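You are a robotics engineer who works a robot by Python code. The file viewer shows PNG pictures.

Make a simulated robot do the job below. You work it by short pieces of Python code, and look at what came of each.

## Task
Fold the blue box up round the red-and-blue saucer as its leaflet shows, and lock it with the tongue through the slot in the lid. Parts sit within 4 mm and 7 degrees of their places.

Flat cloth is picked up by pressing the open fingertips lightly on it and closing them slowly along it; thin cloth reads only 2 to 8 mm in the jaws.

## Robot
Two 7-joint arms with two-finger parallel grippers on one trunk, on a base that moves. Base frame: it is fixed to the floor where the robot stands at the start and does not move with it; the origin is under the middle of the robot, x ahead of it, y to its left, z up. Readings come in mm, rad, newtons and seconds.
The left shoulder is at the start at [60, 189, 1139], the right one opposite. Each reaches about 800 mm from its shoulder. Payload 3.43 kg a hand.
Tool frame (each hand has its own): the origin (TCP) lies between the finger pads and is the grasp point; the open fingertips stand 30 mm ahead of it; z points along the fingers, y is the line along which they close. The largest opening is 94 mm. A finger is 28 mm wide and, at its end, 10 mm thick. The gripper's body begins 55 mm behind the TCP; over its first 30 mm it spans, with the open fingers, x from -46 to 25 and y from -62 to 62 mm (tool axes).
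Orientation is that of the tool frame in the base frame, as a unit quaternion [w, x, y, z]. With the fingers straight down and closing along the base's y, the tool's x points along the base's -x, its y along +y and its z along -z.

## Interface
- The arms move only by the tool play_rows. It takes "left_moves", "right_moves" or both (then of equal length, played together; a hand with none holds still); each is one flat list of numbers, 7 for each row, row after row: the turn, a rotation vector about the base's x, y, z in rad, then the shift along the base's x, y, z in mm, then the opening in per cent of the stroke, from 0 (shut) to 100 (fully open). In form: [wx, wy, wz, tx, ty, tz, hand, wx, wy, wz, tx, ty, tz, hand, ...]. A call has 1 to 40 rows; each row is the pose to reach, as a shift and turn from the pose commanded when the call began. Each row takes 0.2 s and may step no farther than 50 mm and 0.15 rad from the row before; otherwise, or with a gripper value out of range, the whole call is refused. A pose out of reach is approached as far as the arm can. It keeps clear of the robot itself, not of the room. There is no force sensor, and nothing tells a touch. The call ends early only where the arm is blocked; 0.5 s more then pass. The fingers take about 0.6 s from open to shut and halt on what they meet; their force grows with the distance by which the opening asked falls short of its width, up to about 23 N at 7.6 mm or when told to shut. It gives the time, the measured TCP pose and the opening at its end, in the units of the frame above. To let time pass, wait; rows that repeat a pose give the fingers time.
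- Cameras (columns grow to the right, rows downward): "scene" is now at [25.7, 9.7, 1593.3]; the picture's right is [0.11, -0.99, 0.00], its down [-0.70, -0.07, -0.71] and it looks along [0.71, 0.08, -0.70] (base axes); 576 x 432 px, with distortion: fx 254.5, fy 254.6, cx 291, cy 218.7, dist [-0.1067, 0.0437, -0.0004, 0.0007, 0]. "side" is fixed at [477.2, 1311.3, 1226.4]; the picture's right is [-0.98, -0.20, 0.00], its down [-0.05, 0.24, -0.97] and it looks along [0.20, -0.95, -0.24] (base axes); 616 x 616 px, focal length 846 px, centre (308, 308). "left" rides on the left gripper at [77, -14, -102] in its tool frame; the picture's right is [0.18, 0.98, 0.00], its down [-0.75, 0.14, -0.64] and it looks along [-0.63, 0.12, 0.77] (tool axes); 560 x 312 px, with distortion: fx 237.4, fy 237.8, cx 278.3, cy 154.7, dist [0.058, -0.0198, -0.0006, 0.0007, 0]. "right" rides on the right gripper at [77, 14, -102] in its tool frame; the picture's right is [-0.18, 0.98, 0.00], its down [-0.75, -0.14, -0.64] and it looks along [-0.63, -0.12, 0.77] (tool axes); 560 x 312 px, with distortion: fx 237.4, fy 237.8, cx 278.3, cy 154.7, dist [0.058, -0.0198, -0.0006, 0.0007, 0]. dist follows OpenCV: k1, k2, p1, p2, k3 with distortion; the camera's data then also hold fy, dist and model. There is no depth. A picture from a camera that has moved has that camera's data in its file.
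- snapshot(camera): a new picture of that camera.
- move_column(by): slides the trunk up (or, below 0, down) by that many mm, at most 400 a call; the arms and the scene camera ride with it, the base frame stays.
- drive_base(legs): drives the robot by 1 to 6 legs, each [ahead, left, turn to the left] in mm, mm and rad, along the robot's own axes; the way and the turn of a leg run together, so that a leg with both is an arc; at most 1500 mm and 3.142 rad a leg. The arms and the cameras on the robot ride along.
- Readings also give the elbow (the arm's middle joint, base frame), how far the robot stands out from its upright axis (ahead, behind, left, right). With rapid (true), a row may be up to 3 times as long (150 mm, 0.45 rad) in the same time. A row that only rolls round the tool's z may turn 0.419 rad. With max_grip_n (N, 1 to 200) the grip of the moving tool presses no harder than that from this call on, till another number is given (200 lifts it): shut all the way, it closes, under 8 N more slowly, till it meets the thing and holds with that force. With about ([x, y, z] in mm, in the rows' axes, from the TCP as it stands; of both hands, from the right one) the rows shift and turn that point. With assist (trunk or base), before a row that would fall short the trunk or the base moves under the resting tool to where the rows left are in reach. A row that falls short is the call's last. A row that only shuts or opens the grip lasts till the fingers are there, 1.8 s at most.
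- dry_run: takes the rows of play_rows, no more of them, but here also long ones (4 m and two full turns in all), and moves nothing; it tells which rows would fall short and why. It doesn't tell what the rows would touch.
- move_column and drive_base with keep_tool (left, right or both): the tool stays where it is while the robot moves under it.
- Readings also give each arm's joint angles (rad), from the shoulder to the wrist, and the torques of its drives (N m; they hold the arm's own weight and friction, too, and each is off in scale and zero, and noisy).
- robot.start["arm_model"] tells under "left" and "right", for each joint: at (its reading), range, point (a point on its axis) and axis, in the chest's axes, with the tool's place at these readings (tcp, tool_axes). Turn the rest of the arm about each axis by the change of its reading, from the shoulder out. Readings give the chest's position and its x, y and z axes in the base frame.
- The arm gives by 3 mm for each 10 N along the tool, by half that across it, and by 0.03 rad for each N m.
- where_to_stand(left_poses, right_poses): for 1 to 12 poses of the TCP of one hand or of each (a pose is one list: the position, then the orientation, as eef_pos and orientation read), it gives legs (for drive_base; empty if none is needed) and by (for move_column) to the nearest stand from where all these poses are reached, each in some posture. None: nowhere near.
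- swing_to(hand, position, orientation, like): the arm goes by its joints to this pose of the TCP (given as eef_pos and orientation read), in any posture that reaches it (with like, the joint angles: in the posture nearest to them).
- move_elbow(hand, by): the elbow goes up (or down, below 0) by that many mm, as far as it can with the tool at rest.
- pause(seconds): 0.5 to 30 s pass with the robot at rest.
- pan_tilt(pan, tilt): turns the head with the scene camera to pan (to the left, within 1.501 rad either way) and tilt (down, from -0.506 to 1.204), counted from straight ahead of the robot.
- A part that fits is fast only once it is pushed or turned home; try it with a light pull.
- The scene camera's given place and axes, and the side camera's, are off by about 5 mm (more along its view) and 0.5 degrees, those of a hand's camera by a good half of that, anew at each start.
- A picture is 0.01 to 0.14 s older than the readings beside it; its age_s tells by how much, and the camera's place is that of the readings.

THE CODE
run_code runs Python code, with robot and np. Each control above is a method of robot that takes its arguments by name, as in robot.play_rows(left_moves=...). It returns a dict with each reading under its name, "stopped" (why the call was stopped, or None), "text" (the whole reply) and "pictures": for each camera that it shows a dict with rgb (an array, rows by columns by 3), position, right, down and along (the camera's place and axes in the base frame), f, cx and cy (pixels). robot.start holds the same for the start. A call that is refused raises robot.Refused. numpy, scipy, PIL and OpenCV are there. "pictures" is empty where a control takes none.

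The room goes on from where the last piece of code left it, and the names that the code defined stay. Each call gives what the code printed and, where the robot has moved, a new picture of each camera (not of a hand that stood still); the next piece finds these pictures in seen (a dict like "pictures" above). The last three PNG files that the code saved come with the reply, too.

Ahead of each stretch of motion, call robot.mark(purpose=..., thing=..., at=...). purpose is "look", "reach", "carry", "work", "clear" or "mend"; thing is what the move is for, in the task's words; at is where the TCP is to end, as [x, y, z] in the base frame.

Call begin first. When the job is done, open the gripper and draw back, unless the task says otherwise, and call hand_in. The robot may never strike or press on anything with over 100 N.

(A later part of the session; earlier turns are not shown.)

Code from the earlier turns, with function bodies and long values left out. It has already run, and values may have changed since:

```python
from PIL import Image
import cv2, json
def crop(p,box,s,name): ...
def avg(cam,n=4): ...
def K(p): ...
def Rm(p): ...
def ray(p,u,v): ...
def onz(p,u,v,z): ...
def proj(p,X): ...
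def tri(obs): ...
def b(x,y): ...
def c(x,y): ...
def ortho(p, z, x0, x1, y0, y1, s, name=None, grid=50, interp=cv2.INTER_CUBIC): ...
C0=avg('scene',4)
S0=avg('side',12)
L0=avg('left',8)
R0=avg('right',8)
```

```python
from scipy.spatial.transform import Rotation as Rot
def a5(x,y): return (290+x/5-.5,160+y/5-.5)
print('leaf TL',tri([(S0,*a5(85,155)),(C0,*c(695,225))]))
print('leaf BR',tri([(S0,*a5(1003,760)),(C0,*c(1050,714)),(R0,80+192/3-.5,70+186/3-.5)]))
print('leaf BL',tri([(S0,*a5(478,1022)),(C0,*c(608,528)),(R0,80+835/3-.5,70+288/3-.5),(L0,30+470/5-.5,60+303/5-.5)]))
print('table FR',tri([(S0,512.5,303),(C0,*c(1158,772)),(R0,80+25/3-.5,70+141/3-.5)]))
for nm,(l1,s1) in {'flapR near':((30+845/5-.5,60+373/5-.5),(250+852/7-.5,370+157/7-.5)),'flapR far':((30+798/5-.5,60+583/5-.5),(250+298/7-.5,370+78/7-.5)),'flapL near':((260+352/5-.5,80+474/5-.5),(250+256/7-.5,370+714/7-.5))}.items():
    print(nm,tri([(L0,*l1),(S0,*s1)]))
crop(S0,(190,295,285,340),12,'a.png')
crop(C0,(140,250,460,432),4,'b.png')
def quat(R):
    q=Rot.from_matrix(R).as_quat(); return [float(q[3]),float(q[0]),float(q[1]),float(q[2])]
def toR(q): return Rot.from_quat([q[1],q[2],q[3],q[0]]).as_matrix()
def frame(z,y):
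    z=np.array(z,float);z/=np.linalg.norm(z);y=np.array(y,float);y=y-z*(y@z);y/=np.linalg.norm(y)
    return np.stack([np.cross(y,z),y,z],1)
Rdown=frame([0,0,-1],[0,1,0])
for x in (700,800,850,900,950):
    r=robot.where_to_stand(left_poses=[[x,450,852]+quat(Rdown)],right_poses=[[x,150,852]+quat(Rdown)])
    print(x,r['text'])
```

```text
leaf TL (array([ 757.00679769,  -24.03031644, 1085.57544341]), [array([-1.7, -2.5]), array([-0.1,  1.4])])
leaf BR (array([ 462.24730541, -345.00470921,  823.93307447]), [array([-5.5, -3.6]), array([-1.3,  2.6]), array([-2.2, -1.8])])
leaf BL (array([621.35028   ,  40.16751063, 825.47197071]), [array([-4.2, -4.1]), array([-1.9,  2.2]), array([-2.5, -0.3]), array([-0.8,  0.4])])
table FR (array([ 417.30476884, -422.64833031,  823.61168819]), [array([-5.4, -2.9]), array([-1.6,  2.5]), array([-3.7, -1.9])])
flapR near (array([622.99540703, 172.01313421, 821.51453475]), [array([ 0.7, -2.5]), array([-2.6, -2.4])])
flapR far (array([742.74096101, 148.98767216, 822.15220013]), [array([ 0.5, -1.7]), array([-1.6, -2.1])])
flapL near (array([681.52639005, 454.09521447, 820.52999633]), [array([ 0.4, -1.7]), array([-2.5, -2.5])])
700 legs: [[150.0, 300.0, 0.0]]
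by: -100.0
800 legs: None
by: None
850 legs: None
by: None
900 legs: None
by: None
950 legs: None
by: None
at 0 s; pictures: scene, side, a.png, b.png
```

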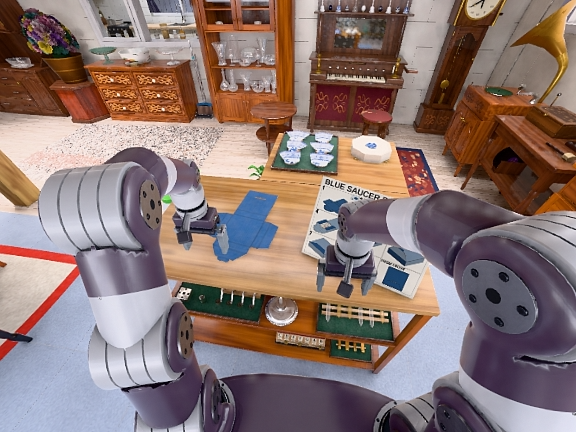

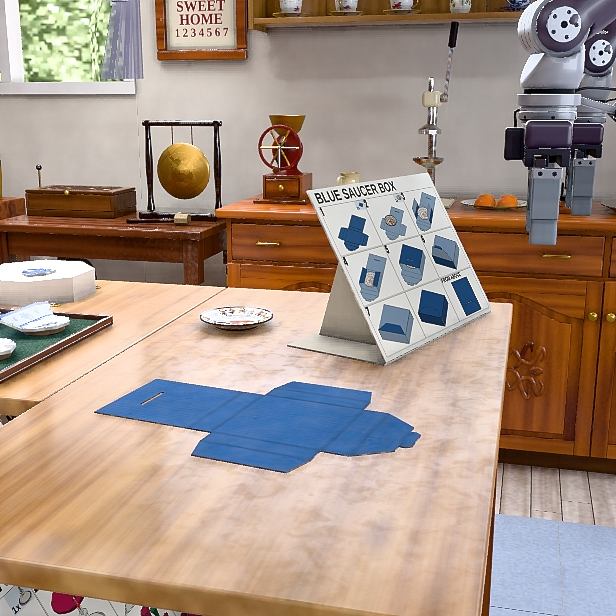

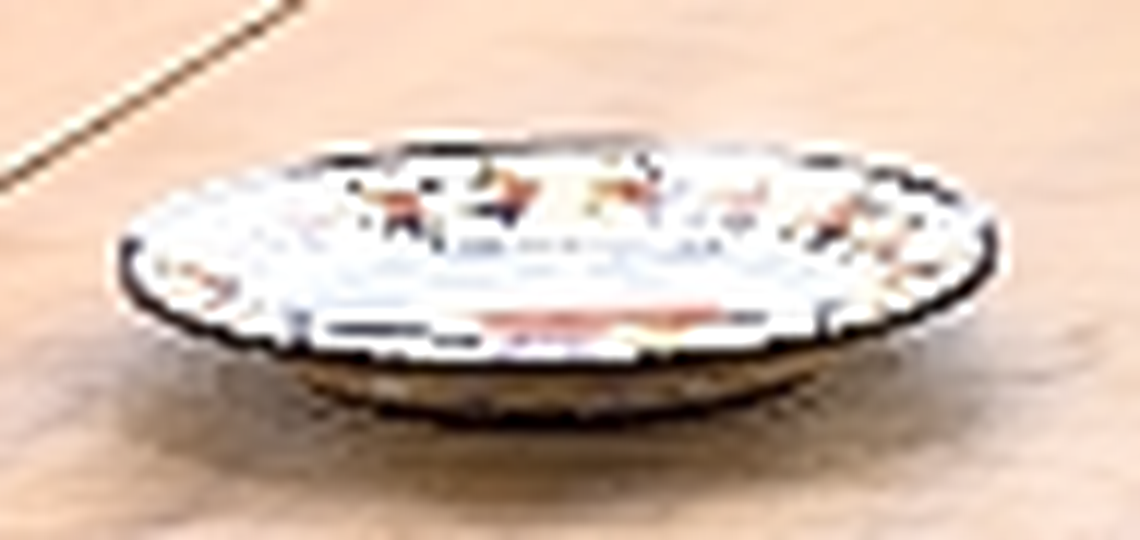

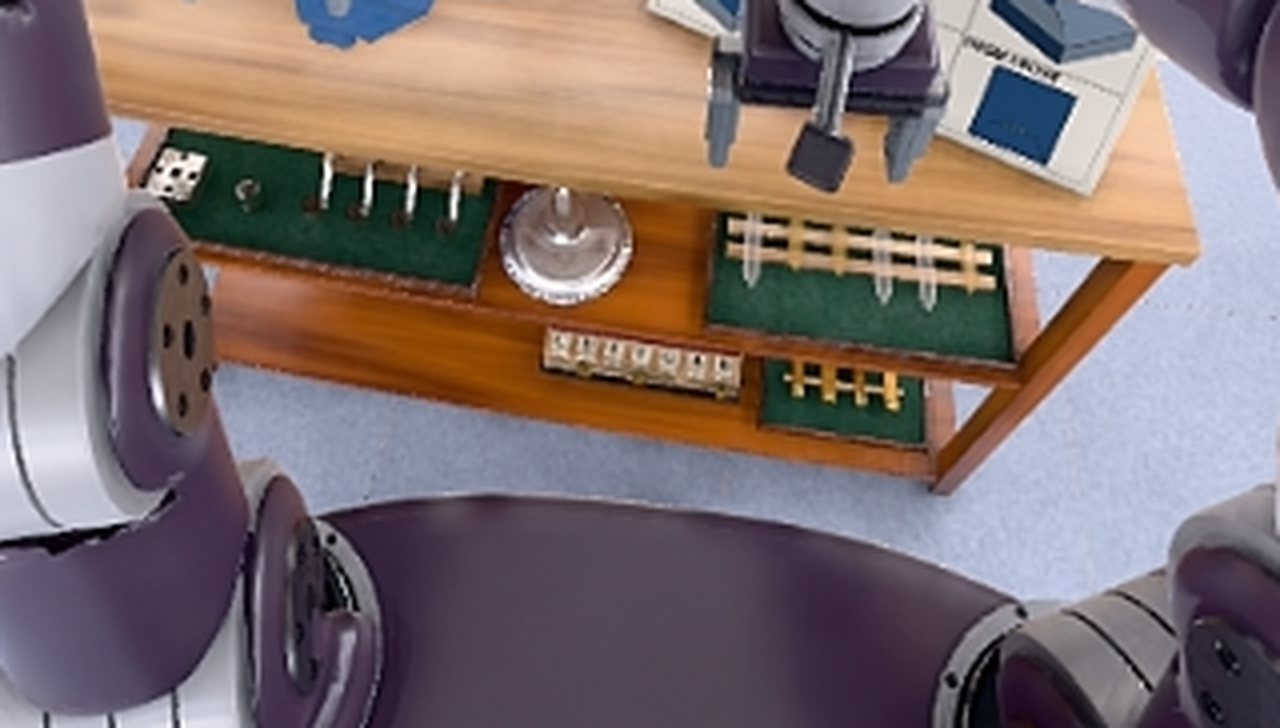

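```python
import time
for x in (700,750,780,800,850,900):
    t=time.time()
    r=robot.where_to_stand(left_poses=[[x,189,900]+quat(Rdown)])
    print(x,r['text'].replace('\n',' '),round(time.time()-t,1))
for y in (900,1100,1300):
    r=robot.where_to_stand(left_poses=[[300,y,900]+quat(Rdown)])
    print('y',y,r['text'].replace('\n',' '))
print(onz(C0,140+940/4,250+495/4,0), onz(C0,140+935/4,250+478/4,100))
```

```text
700 legs: [[150.0, 0.0, 0.0], [0.0, 0.0, -0.262]] by: 0.0 0.3
750 legs: [[150.0, 0.0, 0.0], [0.0, 0.0, -0.262]] by: 0.0 0.3
780 legs: [[150.0, 300.0, 0.0], [0.0, 0.0, -1.047]] by: 0.0 0.3
800 legs: [[150.0, 300.0, 0.0], [0.0, 0.0, -1.047]] by: 0.0 0.3
850 legs: [[225.0, 150.0, 0.0], [0.0, 0.0, -1.571]] by: 0.0 0.3
900 legs: [[225.0, 225.0, 0.0], [0.0, 0.0, -1.571]] by: 0.0 0.4
y 900 legs: [[75.0, 300.0, 0.0]] by: 0.0
y 1100 legs: [[150.0, 450.0, 0.0]] by: 0.0
y 1300 legs: [[75.0, 675.0, 0.0]] by: 0.0
[ 445.76265522 -424.81319074    0.        ] [ 440.07489645 -393.03185944  100.        ]
at 0 s; pictures: scene, side
```

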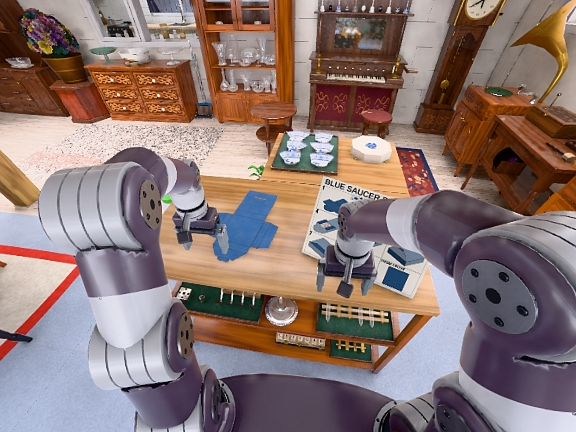

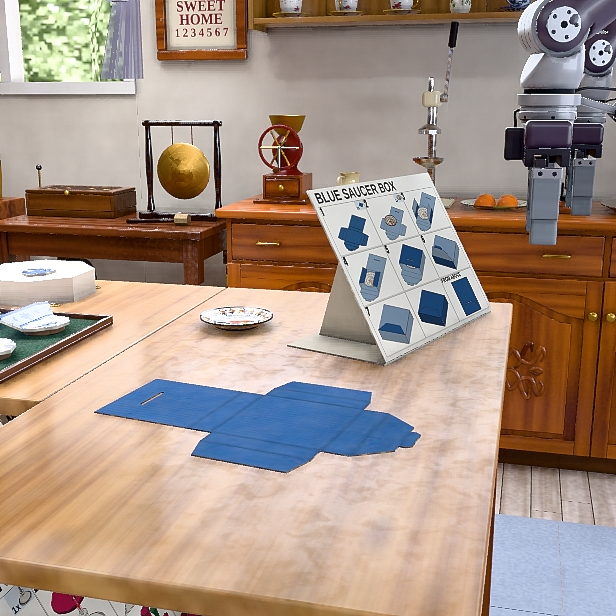

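```python
TL=np.array([757,-24,1085.]);BL=np.array([621,40,823.]);BR=np.array([462,-345,823.])
def plane_img(p,O,U,V,W,H,name=None):
    a,bb=np.meshgrid((np.arange(W)+.5)/W,(np.arange(H)+.5)/H)
    pts=O+a.reshape(-1,1)*U+bb.reshape(-1,1)*V
    uv=proj(p,pts).astype(np.float32)
    im=cv2.remap(p['rgb'],uv[:,0].reshape(H,W),uv[:,1].reshape(H,W),cv2.INTER_CUBIC)
    if name: Image.fromarray(im).save(name)
    return im
U=BR-BL;V=BL-TL
print(np.linalg.norm(U),np.linalg.norm(V),U@V/np.linalg.norm(U)/np.linalg.norm(V))
plane_img(L0,TL+0.3*V-0.03*U,U*0.45,V*0.72,int(416*.45*5),int(301*.72*5),'a.png');
for h in (15,17,20): print(h,onz(S0,190+559/12-.5,295+256/12-.5,821+h), np.linalg.norm(onz(S0,190+118/12-.5,295+256/12-.5,821+h)-onz(S0,190+1000/12-.5,295+256/12-.5,821+h)))
ortho(S0,830,840,1000,-260,-80,6,'b.png',grid=0);
# gripper body from the hand camera, in tool axes
def tool_cam(p,pos,q):
    R=toR(q); d=dict(p); d['position']=R.T@(np.array(p['position'])-np.array(pos))
    for k in('right','down','along'): d[k]=R.T@np.array(p[k])
    return d
Lt=tool_cam(L0,robot.start['left_eef_pos'],robot.start['left_orientation'])
def onplane(p,u,v,n,d):
    r=ray(p,u,v);o=np.array(p['position'],float);n=np.array(n,float);return o+r*(d-o@n)/(r@n)
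f1=lambda x,y:(30+x/5-.5,60+y/5-.5); f2=lambda x,y:(260+x/5-.5,80+y/5-.5)
print('body',onplane(Lt,*f1(383,603),[1,0,0],25),onplane(Lt,*f2(882,700),[1,0,0],25))
print('tip inner',onplane(Lt,*f1(825,110),[0,0,1],30),onplane(Lt,*f1(833,320),[0,0,1],30),onplane(Lt,*f2(480,150),[0,0,1],30),onplane(Lt,*f2(401,328),[0,0,1],30))
for pt in [(825,110),(790,102),(748,97),(725,110),(690,150),(655,208),(575,213),(470,335),(295,522),(145,645)]:
    print(pt,onplane(Lt,*f1(*pt),[1,0,0],14).round(1))
for pt in [(480,150),(512,153),(540,160),(560,180),(612,280),(680,310),(778,475),(890,645),(1000,780)]:
    print(pt,onplane(Lt,*f2(*pt),[1,0,0],14).round(1))
```

```text
416.54051423601044 302.05297548608917 -0.023971265941949513
15 [ 911.29497725 -141.36563415  836.        ] 135.48424803525916
17 [ 909.07113003 -133.92369955  838.        ] 134.79016889573435
20 [ 905.7353592  -122.76079765  841.        ] 133.749050186447
body [ 25.         -50.60115622 -57.49267294] [ 25.          44.02757822 -57.06737927]
tip inner [ 13.94184273 -51.66388168  30.        ] [-14.60599096 -51.79089115  30.        ] [14.31350386 45.50124656 30.        ] [-13.90870467  45.78543266  30.        ]
(825, 110) [ 14.  -51.6  29.9]
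(790, 102) [ 14.  -55.5  30.2]
(748, 97) [ 14.  -59.9  29.5]
(725, 110) [ 14.  -61.1  25.5]
(690, 150) [ 14.  -61.3  15.3]
(655, 208) [ 14.  -60.4   3. ]
(575, 213) [ 14.  -66.2  -0.2]
(470, 335) [ 14.  -65.8 -20.5]
(295, 522) [ 14.  -66.1 -42.6]
(145, 645) [ 14.  -67.8 -53.5]
(480, 150) [14.  45.8 30.6]
(512, 153) [14.  50.2 31.3]
(540, 160) [14.  53.7 30.7]
(560, 180) [14.  54.9 26.2]
(612, 280) [14.  54.2  5.1]
(680, 310) [14.  60.4  1.2]
(778, 475) [ 14.   59.7 -23.7]
(890, 645) [ 14.   60.1 -42.3]
(1000, 780) [ 14.   62.  -53.6]
at 0 s; pictures: a.png, b.png
```

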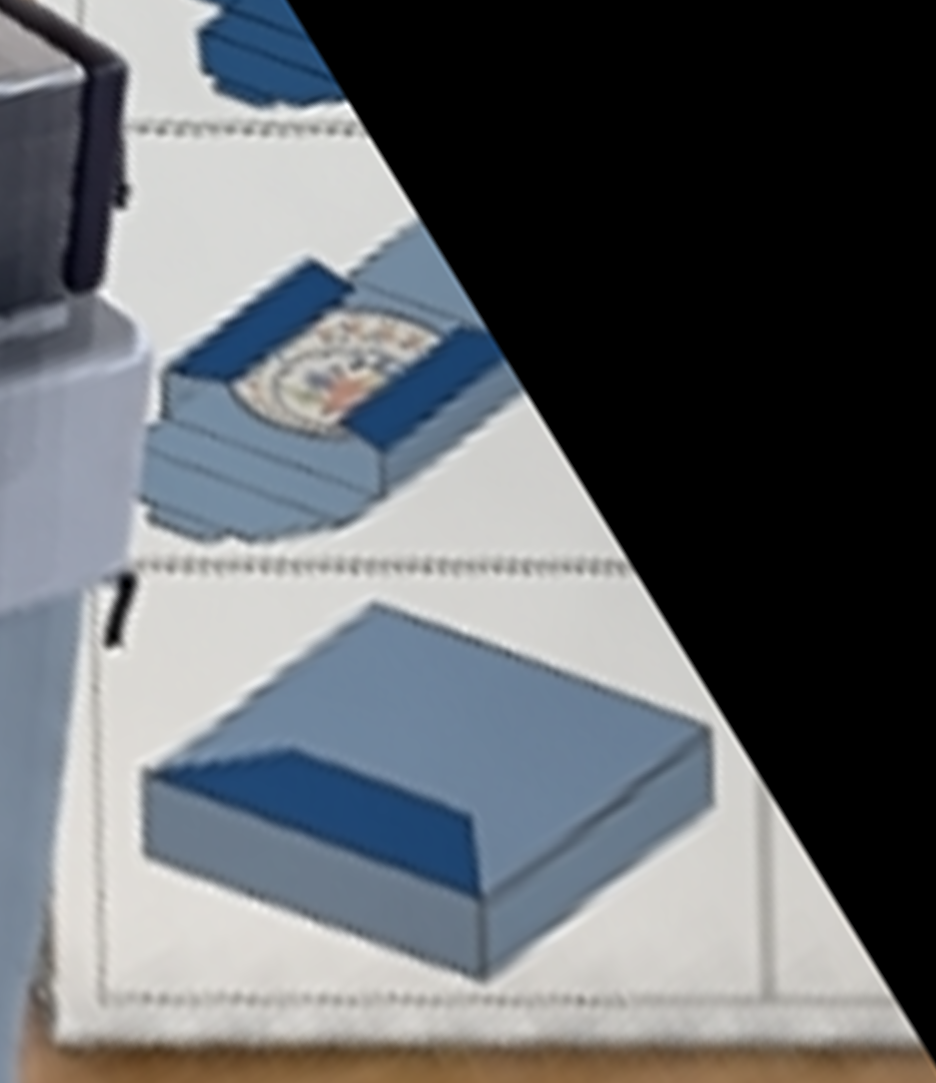

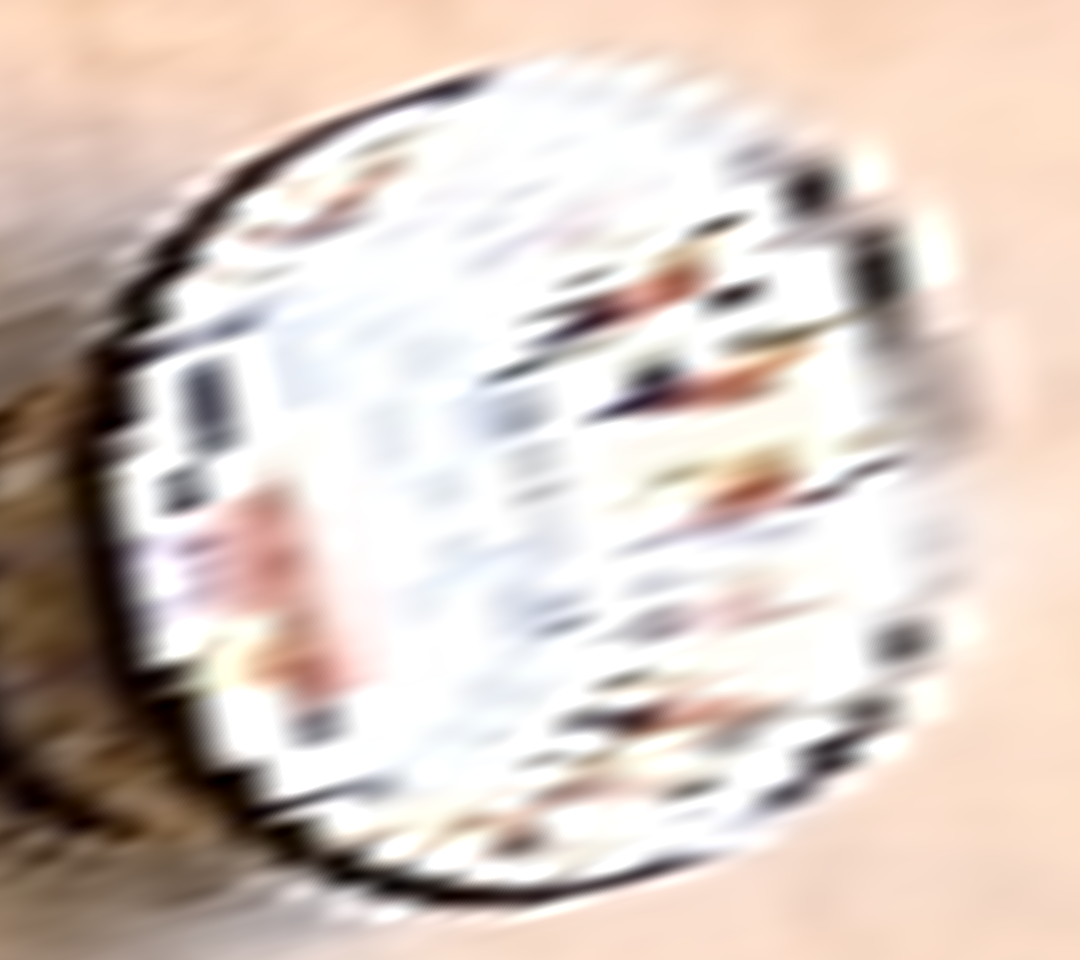

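```python
from scipy.optimize import least_squares
AM=robot.start['arm_model']
def fk(hand,q,chest_p,chest_R):
    m=AM[hand]; R=np.eye(3); t=np.zeros(3); pts=[]
    for i in range(7):
        p=np.array(m['point'][i]); a=np.array(m['axis'][i]); a=a/np.linalg.norm(a)
        pts.append(R@p+t)
        Ri=Rot.from_rotvec(a*(q[i]-m['at'][i])).as_matrix()
        t=R@(p-Ri@p)+t; R=R@Ri
    tcp=R@np.array(m['tcp'])+t; Rt=R@np.array(m['tool_axes']).T
    return chest_R@tcp+chest_p, chest_R@Rt, np.array(pts)@chest_R.T+chest_p
def ik(hand,pos,Rt,cp,cR,q0):
    rg=np.array(AM[hand]['range']); q0=np.clip(np.array(q0,float),rg[:,0]+1e-3,rg[:,1]-1e-3)
    def f(q):
        p,R,_=fk(hand,q,cp,cR)
        return np.r_[(p-pos),200*Rot.from_matrix(R@Rt.T).as_rotvec(),0.3*(q-q0)]
    s=least_squares(f,q0,bounds=(rg[:,0],rg[:,1])); return s.x,np.linalg.norm(s.fun[:6])
def Rz(a): return Rot.from_rotvec([0,0,a]).as_matrix()
d2r=np.pi/180
def seg_dist(a,b,c,d):
    A=a+np.linspace(0,1,30)[:,None]*(b-a);B=c+np.linspace(0,1,40)[:,None]*(d-c)
    return np.linalg.norm(A[:,None]-B[None],axis=2).min()
def pickR(h,al):
    z=np.array([np.cos(al*d2r)*np.cos(h*d2r),np.cos(al*d2r)*np.sin(h*d2r),-np.sin(al*d2r)]); x=np.array([-np.sin(h*d2r),np.cos(h*d2r),0]); return np.stack([x,np.cross(z,x),z],1)
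ZT=821.
SC=np.array([914,-142,ZT])
cR=Rz(-2.6*d2r)
for dz in (0,-60,-120):
  cp=np.array([188,325,1138+dz])
  for h in (-55,-60,-65):
    Rt=pickR(h,33); tip=SC-55*np.array([np.cos(h*d2r),np.sin(h*d2r),0])+[0,0,11]; pos=tip-30*Rt[:,2]
    best=[]
    for q5 in (-1.5,1.5):
      for q6 in(-1,0.8):
        q,e=ik('right',pos,Rt,cp,cR,[0,1.3,0.2,0.5,q5,q6,0]); pts=fk('right',q,cp,cR)[2]
        if e<2: best.append((q.round(2).tolist(),round(seg_dist(pts[3],pts[5],BL,TL)),pts[5].round().tolist()))
    print(dz,h,best)
```

```text
0 -55 [([0.08, 1.49, 0.02, 0.83, -1.59, 0.67, -2.59], 73, [769.0, 65.0, 960.0]), ([0.08, 1.49, 0.02, 0.83, -1.59, 0.67, -2.59], 73, [769.0, 65.0, 960.0]), ([0.08, 1.37, 0.39, 0.49, 1.67, -0.67, 0.41], 72, [769.0, 65.0, 960.0]), ([0.08, 1.38, 0.37, 0.52, 1.66, -0.67, 0.42], 72, [769.0, 65.0, 960.0])]
0 -60 [([0.06, 1.62, -0.06, 0.67, -1.38, 0.76, -2.75], 86, [788.0, 76.0, 960.0]), ([0.06, 1.62, -0.05, 0.66, -1.38, 0.76, -2.76], 86, [788.0, 76.0, 960.0]), ([0.06, 1.54, 0.2, 0.42, 1.82, -0.78, 0.3], 85, [788.0, 76.0, 960.0]), ([0.06, 1.55, 0.16, 0.48, 1.81, -0.77, 0.32], 85, [788.0, 76.0, 960.0])]
0 -65 []
-60 -55 [([0.08, 1.3, 0.05, 0.98, -1.56, 0.67, -2.62], 73, [769.0, 65.0, 960.0]), ([0.08, 1.3, 0.05, 0.97, -1.56, 0.67, -2.62], 73, [769.0, 65.0, 960.0]), ([0.08, 1.16, 0.45, 0.64, 1.69, -0.67, 0.39], 72, [769.0, 65.0, 960.0]), ([0.08, 1.17, 0.42, 0.67, 1.68, -0.67, 0.4], 72, [769.0, 65.0, 960.0])]
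-60 -60 [([0.06, 1.4, -0.0, 0.84, -1.39, 0.76, -2.74], 86, [788.0, 76.0, 960.0]), ([0.06, 1.39, 0.01, 0.84, -1.39, 0.76, -2.75], 86, [788.0, 76.0, 960.0]), ([0.06, 1.28, 0.32, 0.57, 1.82, -0.78, 0.3], 85, [788.0, 76.0, 960.0]), ([0.06, 1.3, 0.26, 0.62, 1.8, -0.77, 0.33], 85, [788.0, 76.0, 960.0])]
-60 -65 [([0.04, 1.54, -0.08, 0.64, -1.23, 0.88, -2.89], 95, [807.0, 87.0, 960.0]), ([0.04, 1.54, -0.07, 0.63, -1.23, 0.89, -2.89], 95, [807.0, 87.0, 960.0]), ([0.04, 1.47, 0.14, 0.44, 1.95, -0.9, 0.19], 94, [808.0, 86.0, 960.0]), ([0.04, 1.49, 0.07, 0.51, 1.94, -0.9, 0.21], 95, [808.0, 86.0, 960.0])]
-120 -55 [([0.08, 1.16, 0.05, 1.06, -1.48, 0.67, -2.72], 72, [769.0, 65.0, 960.0]), ([0.08, 1.16, 0.05, 1.06, -1.48, 0.67, -2.72], 72, [769.0, 65.0, 960.0]), ([0.08, 1.01, 0.42, 0.76, 1.75, -0.68, 0.31], 72, [769.0, 65.0, 960.0]), ([0.08, 1.02, 0.38, 0.8, 1.73, -0.68, 0.33], 72, [769.0, 65.0, 960.0])]
-120 -60 [([0.06, 1.24, 0.01, 0.94, -1.34, 0.77, -2.82], 85, [788.0, 76.0, 960.0]), ([0.06, 1.24, 0.02, 0.93, -1.34, 0.77, -2.82], 85, [788.0, 76.0, 960.0]), ([0.06, 1.12, 0.33, 0.68, 1.86, -0.79, 0.24], 84, [788.0, 76.0, 960.0]), ([0.06, 1.14, 0.26, 0.74, 1.85, -0.78, 0.26], 85, [788.0, 76.0, 960.0])]
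-120 -65 [([0.04, 1.36, -0.05, 0.76, -1.21, 0.89, -2.93], 95, [807.0, 87.0, 960.0]), ([0.04, 1.35, -0.03, 0.75, -1.21, 0.9, -2.93], 95, [807.0, 87.0, 960.0]), ([0.04, 1.27, 0.21, 0.55, 1.97, -0.91, 0.16], 94, [808.0, 86.0, 960.0]), ([0.04, 1.29, 0.13, 0.62, 1.96, -0.91, 0.18], 94, [808.0, 86.0, 960.0])]
at 0 s; pictures: none, as the robot has not moved
```

```python
robot.mark(purpose="reach",thing="red-and-blue saucer",at=[874,-73,848])
r=robot.drive_base(legs=[[178,330,-0.041]])
print(r['text'])
```

```text
time: 2.5
left_eef_pos: [609.2, 596.9, 1099.0]
left_orientation: [0.0, 0.019, 1.0, 0.0]
left_gripper_width: 94.0
left_joint angles: [0.264, 0.295, 0.019, 1.868, 0.0, 0.962, -0.265]
left_joint torques: [0.54, -9.08, -6.65, -5.24, 0.11, 0.05, -0.09]
left_elbow: [373.9, 542.4, 1431.0]
right_eef_pos: [521.2, 242.1, 1086.8]
right_orientation: [-0.001, 0.017, 1.0, 0.0]
right_gripper_width: 93.9
right_joint angles: [-0.396, 0.058, 0.173, 2.061, 0.0, 0.852, 0.396]
right_joint torques: [-0.15, -8.13, -6.57, -4.48, -0.06, 0.16, 0.01]
right_elbow: [311.2, 166.3, 1443.4]
trunk travel left (down, up): [-711.0, 279.0]
robot x, y, heading: [184.1, 325.8, -0.032]
stands out: [465.0, 230.0, 346.0, 276.0]
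chest position: [182.8, 326.7, 1138.0]
chest axes: [[0.9994, -0.0353, -0.0003], [0.0353, 0.9994, 0.0014], [0.0002, -0.0014, 1.0]]
head pan, tilt: [0.106, 0.773]
at 2 s; pictures: scene, right, left, side
```

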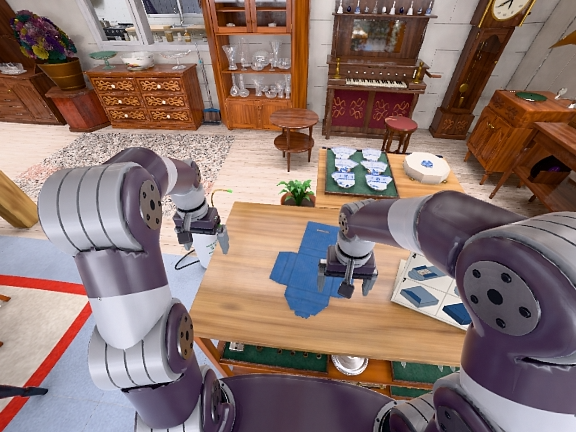

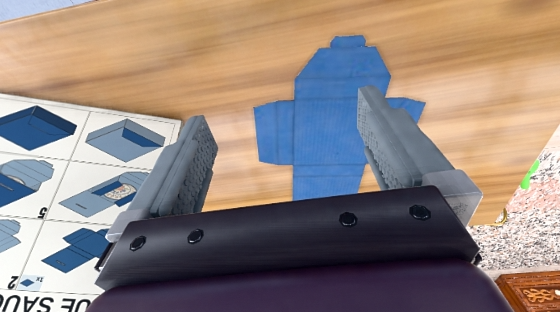

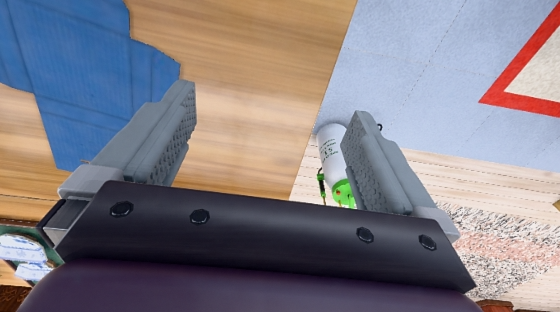

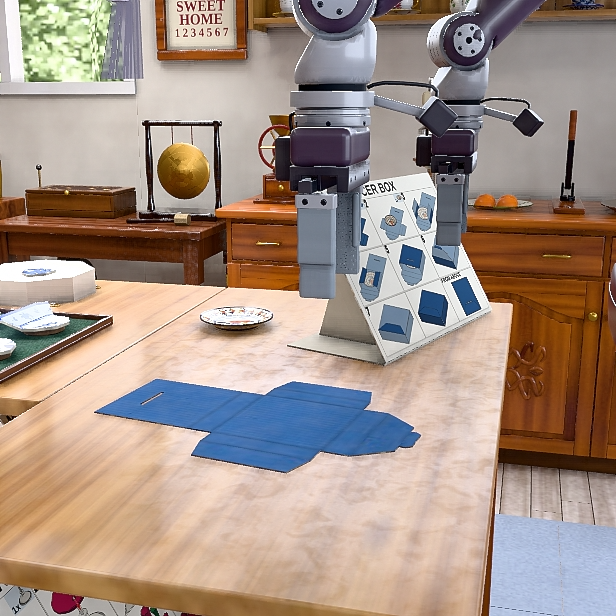

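```python
ST=r
L1=avg('left',6);R1=avg('right',6);S1=avg('side',6);C1=avg('scene',6)
for p,h,s in((L0,'left',robot.start),(R0,'right',robot.start),(L1,'left',r),(R1,'right',r)):
    p['hand']=h;p['tcp']=np.array(s[h+'_eef_pos']);p['Rt']=toR(s[h+'_orientation'])
    t=tool_cam(p,p['tcp'],s[h+'_orientation']);print(h,np.round(t['position'],1),np.round(t['right'],4),np.round(t['along'],4))
ortho(R1,822,520,1000,120,480,2.6,'a.png');
ortho(L1,822,520,1000,120,480,2.6,'b.png');
crop(S1,(260,0,560,310),4,'c.png')
```

```text
left [  78.1  -15.4 -101.4] [ 1.877e-01  9.822e-01 -3.000e-04] [-0.6323  0.121   0.7653]
right [  76.8   15.1 -101.6] [-1.828e-01  9.831e-01 -7.000e-04] [-0.6321 -0.1171  0.7659]
left [  76.6  -15.8 -102.4] [ 0.1864  0.9825 -0.0021] [-0.6302  0.1212  0.7669]
right [  76.6   15.3 -100.7] [-1.856e-01  9.826e-01 -9.000e-04] [-0.6315 -0.1185  0.7662]
at 2 s; pictures: a.png, b.png, c.png
```

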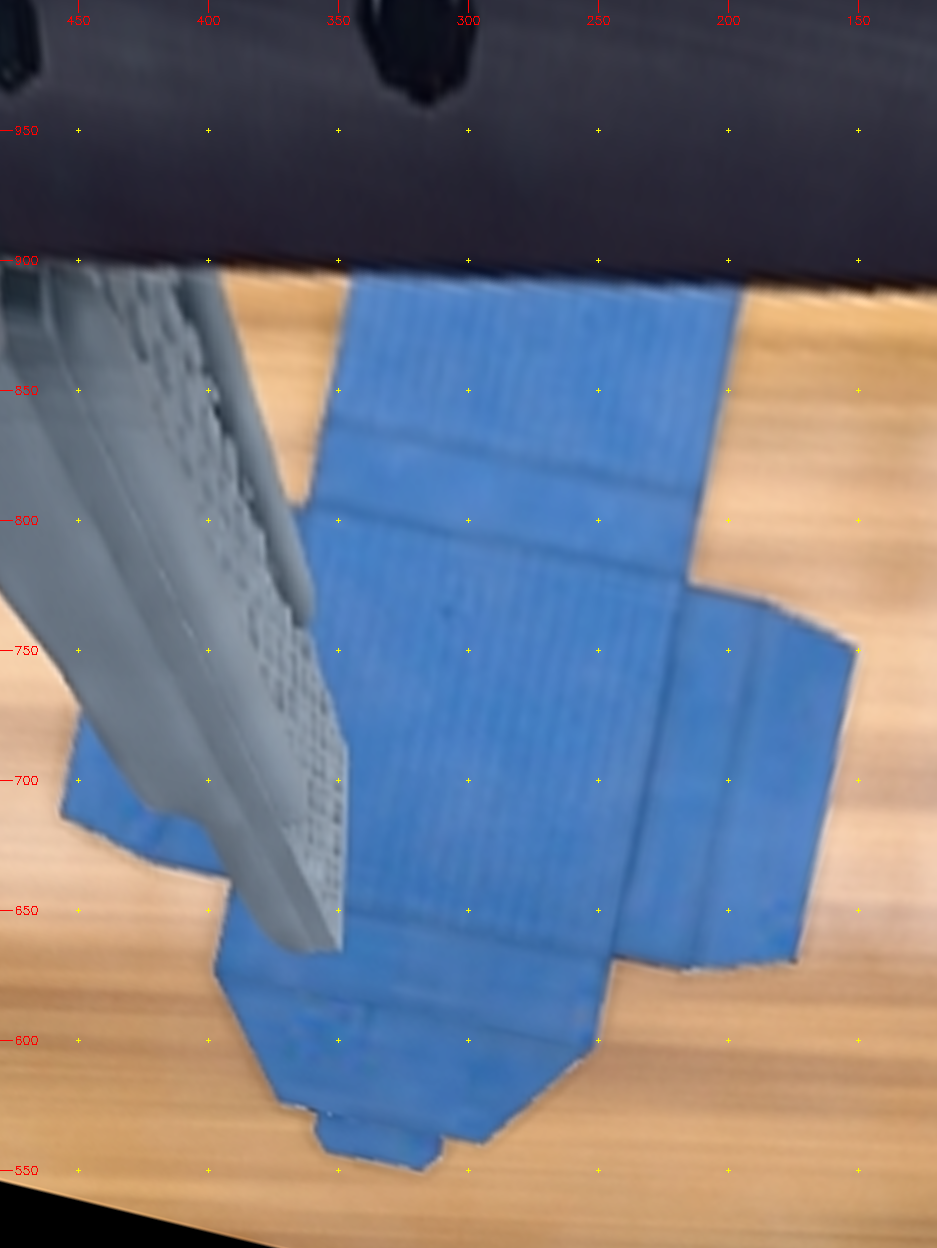

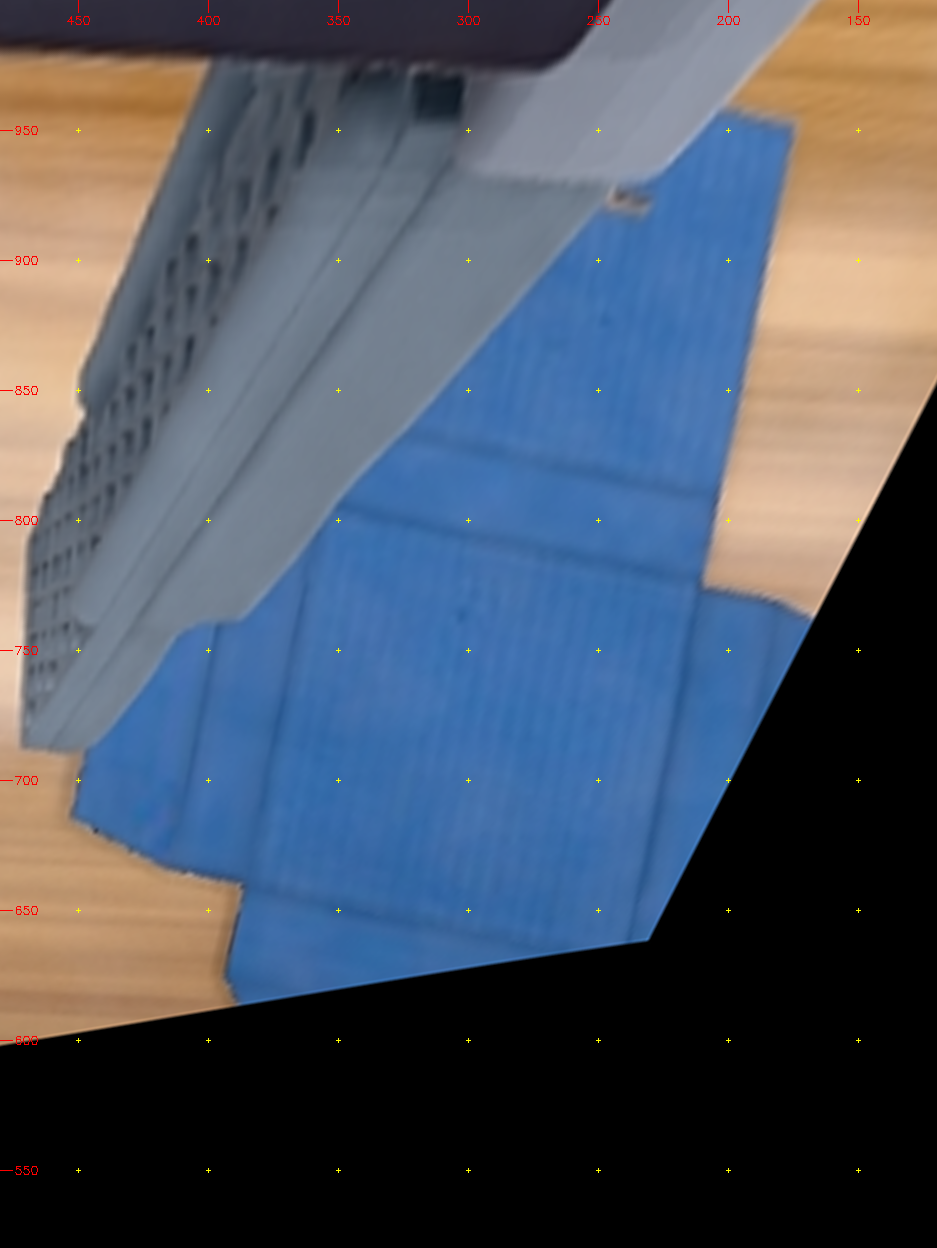

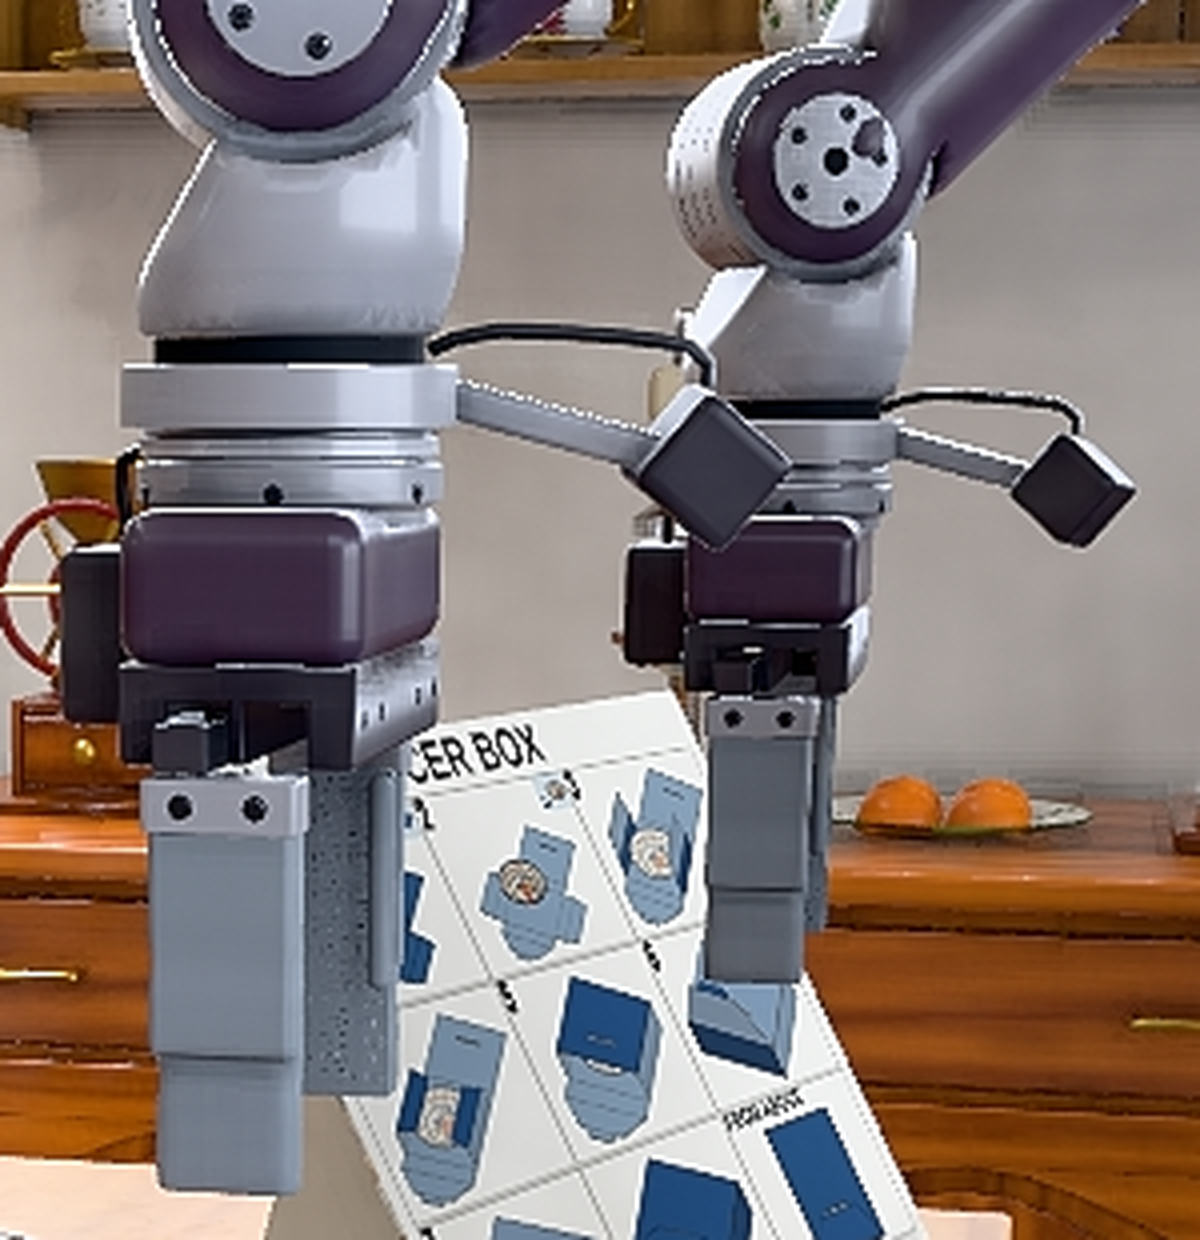

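```python
from scipy.ndimage import map_coordinates
C0['hand']='scene';C1['hand']='scene';S0['hand']='side';S1['hand']='side'
CAL={k:np.zeros(6) for k in('left','right','scene','side')}
def corr(p,cal=None,extra=None):
    x=(cal or CAL)[p['hand']].copy()
    if extra is not None: x=x+extra
    R=Rm(p).T
    u_,s_,vt=np.linalg.svd(R);R=u_@vt
    d=dict(p); d['position']=np.array(p['position'])+R@x[:3]
    R2=R@Rot.from_rotvec(x[3:]).as_matrix()
    d['right'],d['down'],d['along']=R2.T
    return d
names=['cx','cy','yaw','zt','A','B','Hs','Fs','d0','d1','d2','Wb','Hb','Ll','Wf','Hf','Lf','Wn','Lt','Wt']
G=dict(zip(names,[718.7,303,-11.7*d2r,821,74,74,30,40,0.5,2,12,75,32,148,75,35,46,40,17,20]))
TH=1.6
def segs(G):
    g=type('g',(),G); out=[]
    for s in(1,-1):
        pts=[(-g.A-g.Hf-g.Lf,s*27),(-g.A-g.Hf-g.Lf,s*g.Wn),(-g.A-g.Hf,s*g.Wf),(-g.A,s*g.Wf),None,(-g.A+g.d0,s*g.Wf),(-g.A+g.d1,s*(g.B+g.Hs)),(-g.A+g.d2,s*(g.B+g.Hs+g.Fs)),(g.A-g.d2,s*(g.B+g.Hs+g.Fs)),(g.A-g.d1,s*(g.B+g.Hs)),(g.A-g.d0,s*g.Wb),None,(g.A,s*g.Wb),(g.A+g.Hb+g.Ll,s*g.Wb),(g.A+g.Hb+g.Ll,0),None,(-g.A-g.Hf-g.Lf-g.Lt,0),(-g.A-g.Hf-g.Lf-g.Lt,s*18)]
        for a,b_ in zip(pts[:-1],pts[1:]):
            if a is None or b_ is None: continue
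            out.append((a,b_,s))
        out+= [((-65,s*g.B),(65,s*g.B),0),((-65,s*(g.B+g.Hs)),(65,s*(g.B+g.Hs)),0)]
    for u,w in((g.A,68),(g.A+g.Hb,68),(-g.A,68),(-g.A-g.Hf,68)): out.append(((u,-w),(u,w),0))
    return out
def W(G,u,v,z=0):
    c_,s_=np.cos(G['yaw']),np.sin(G['yaw']); u=np.asarray(u,float);v=np.asarray(v,float)
    return np.stack([G['cx']+c_*u-s_*v,G['cy']+s_*u+c_*v,G['zt']+z+0*u],-1)
def samp(img,uv): return np.stack([map_coordinates(img[...,k],[uv[...,1],uv[...,0]],order=1,mode='nearest') for k in range(3)],-1)
def find_edges(p,pc,G,rng=4):
    img=p['rgb'].astype(float); res=[]; H_,W_=img.shape[:2]
    for i,(a,b_,s) in enumerate(segs(G)):
        a=np.array(a);b_=np.array(b_);L=np.linalg.norm(b_-a); n=max(2,int(L/6)); d=(b_-a)/L
        nrm=np.array([-d[1],d[0]])*(s if s else 1)
        for t in np.linspace(3/L,1-3/L,n):
            m=a+t*(b_-a); X=W(G,*m); nw=W(G,*(m+nrm))-X
            z=TH if (s==0 or nw@(pc['position']-X)<0) else 0
            X=W(G,*m,z)
            if (X-pc['position'])@pc['along']<30: continue
            uv,uv2,uv3=proj(pc,[X,W(G,*(m+d),z),X+nw])
            if not(6<uv[0]<W_-6 and 6<uv[1]<H_-6): continue
            tn=(uv2-uv)/np.linalg.norm(uv2-uv); nn=np.array([-tn[1],tn[0]]); nn*=np.sign(nn@(uv3-uv))
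            ss=np.arange(-rng-2,rng+2.01,0.25)
            pr=np.mean([samp(img,uv+ss[:,None]*nn+k*tn) for k in(-1,0,1)],0)
            bl=(pr[:,2]-pr[:,0])/(pr.sum(1)+30)
            if s:
                if bl[0]<0.2 or bl[-1]>-0.03: continue
                rr=pr[:,0]; mid=(rr[:4].mean()+rr[-4:].mean())/2
                k=np.where((rr[:-1]<mid)&(rr[1:]>=mid))[0]
                if len(k)!=1: continue
                k=k[0]; o=ss[k]+0.25*(mid-rr[k])/(rr[k+1]-rr[k])
            else:
                if bl.min()<0.2: continue
                g=pr.sum(1); g=g-np.polyval(np.polyfit(ss,g,1),ss); k=np.argmin(g)
                if g[k]>-10 or abs(ss[k])>rng: continue
                w=np.clip(-g-(-g[k])*0.4,0,None)*(abs(ss-ss[k])<2); o=(w*ss).sum()/w.sum()
            res.append((i,t,z,*(uv+o*nn),*nn))
    return np.array(res)
# finger features: (picture, tool point, pixel)
f3=lambda x,y:(80+x/3-.5,70+y/3-.5); s4=lambda x,y:(260+x/4-.5,y/4-.5); s6=lambda x,y:(490+x/6-.5,60+y/6-.5)
crop(R1,(185,105,235,175),14,'a.png');crop(R1,(345,75,395,145),14,'b.png')
im=np.hstack([np.array(Image.open('a.png')),np.array(Image.open('b.png'))]);Image.fromarray(im).save('a.png')
crop(L1,(160,70,210,140),14,'b.png');crop(L1,(330,100,380,170),14,'c.png')
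im=np.hstack([np.array(Image.open('b.png')),np.array(Image.open('c.png'))]);Image.fromarray(im).save('b.png')
crop(S1,(290,230,480,310),7,'c.png')
```

```text
at 2 s; pictures: a.png, b.png, c.png
```

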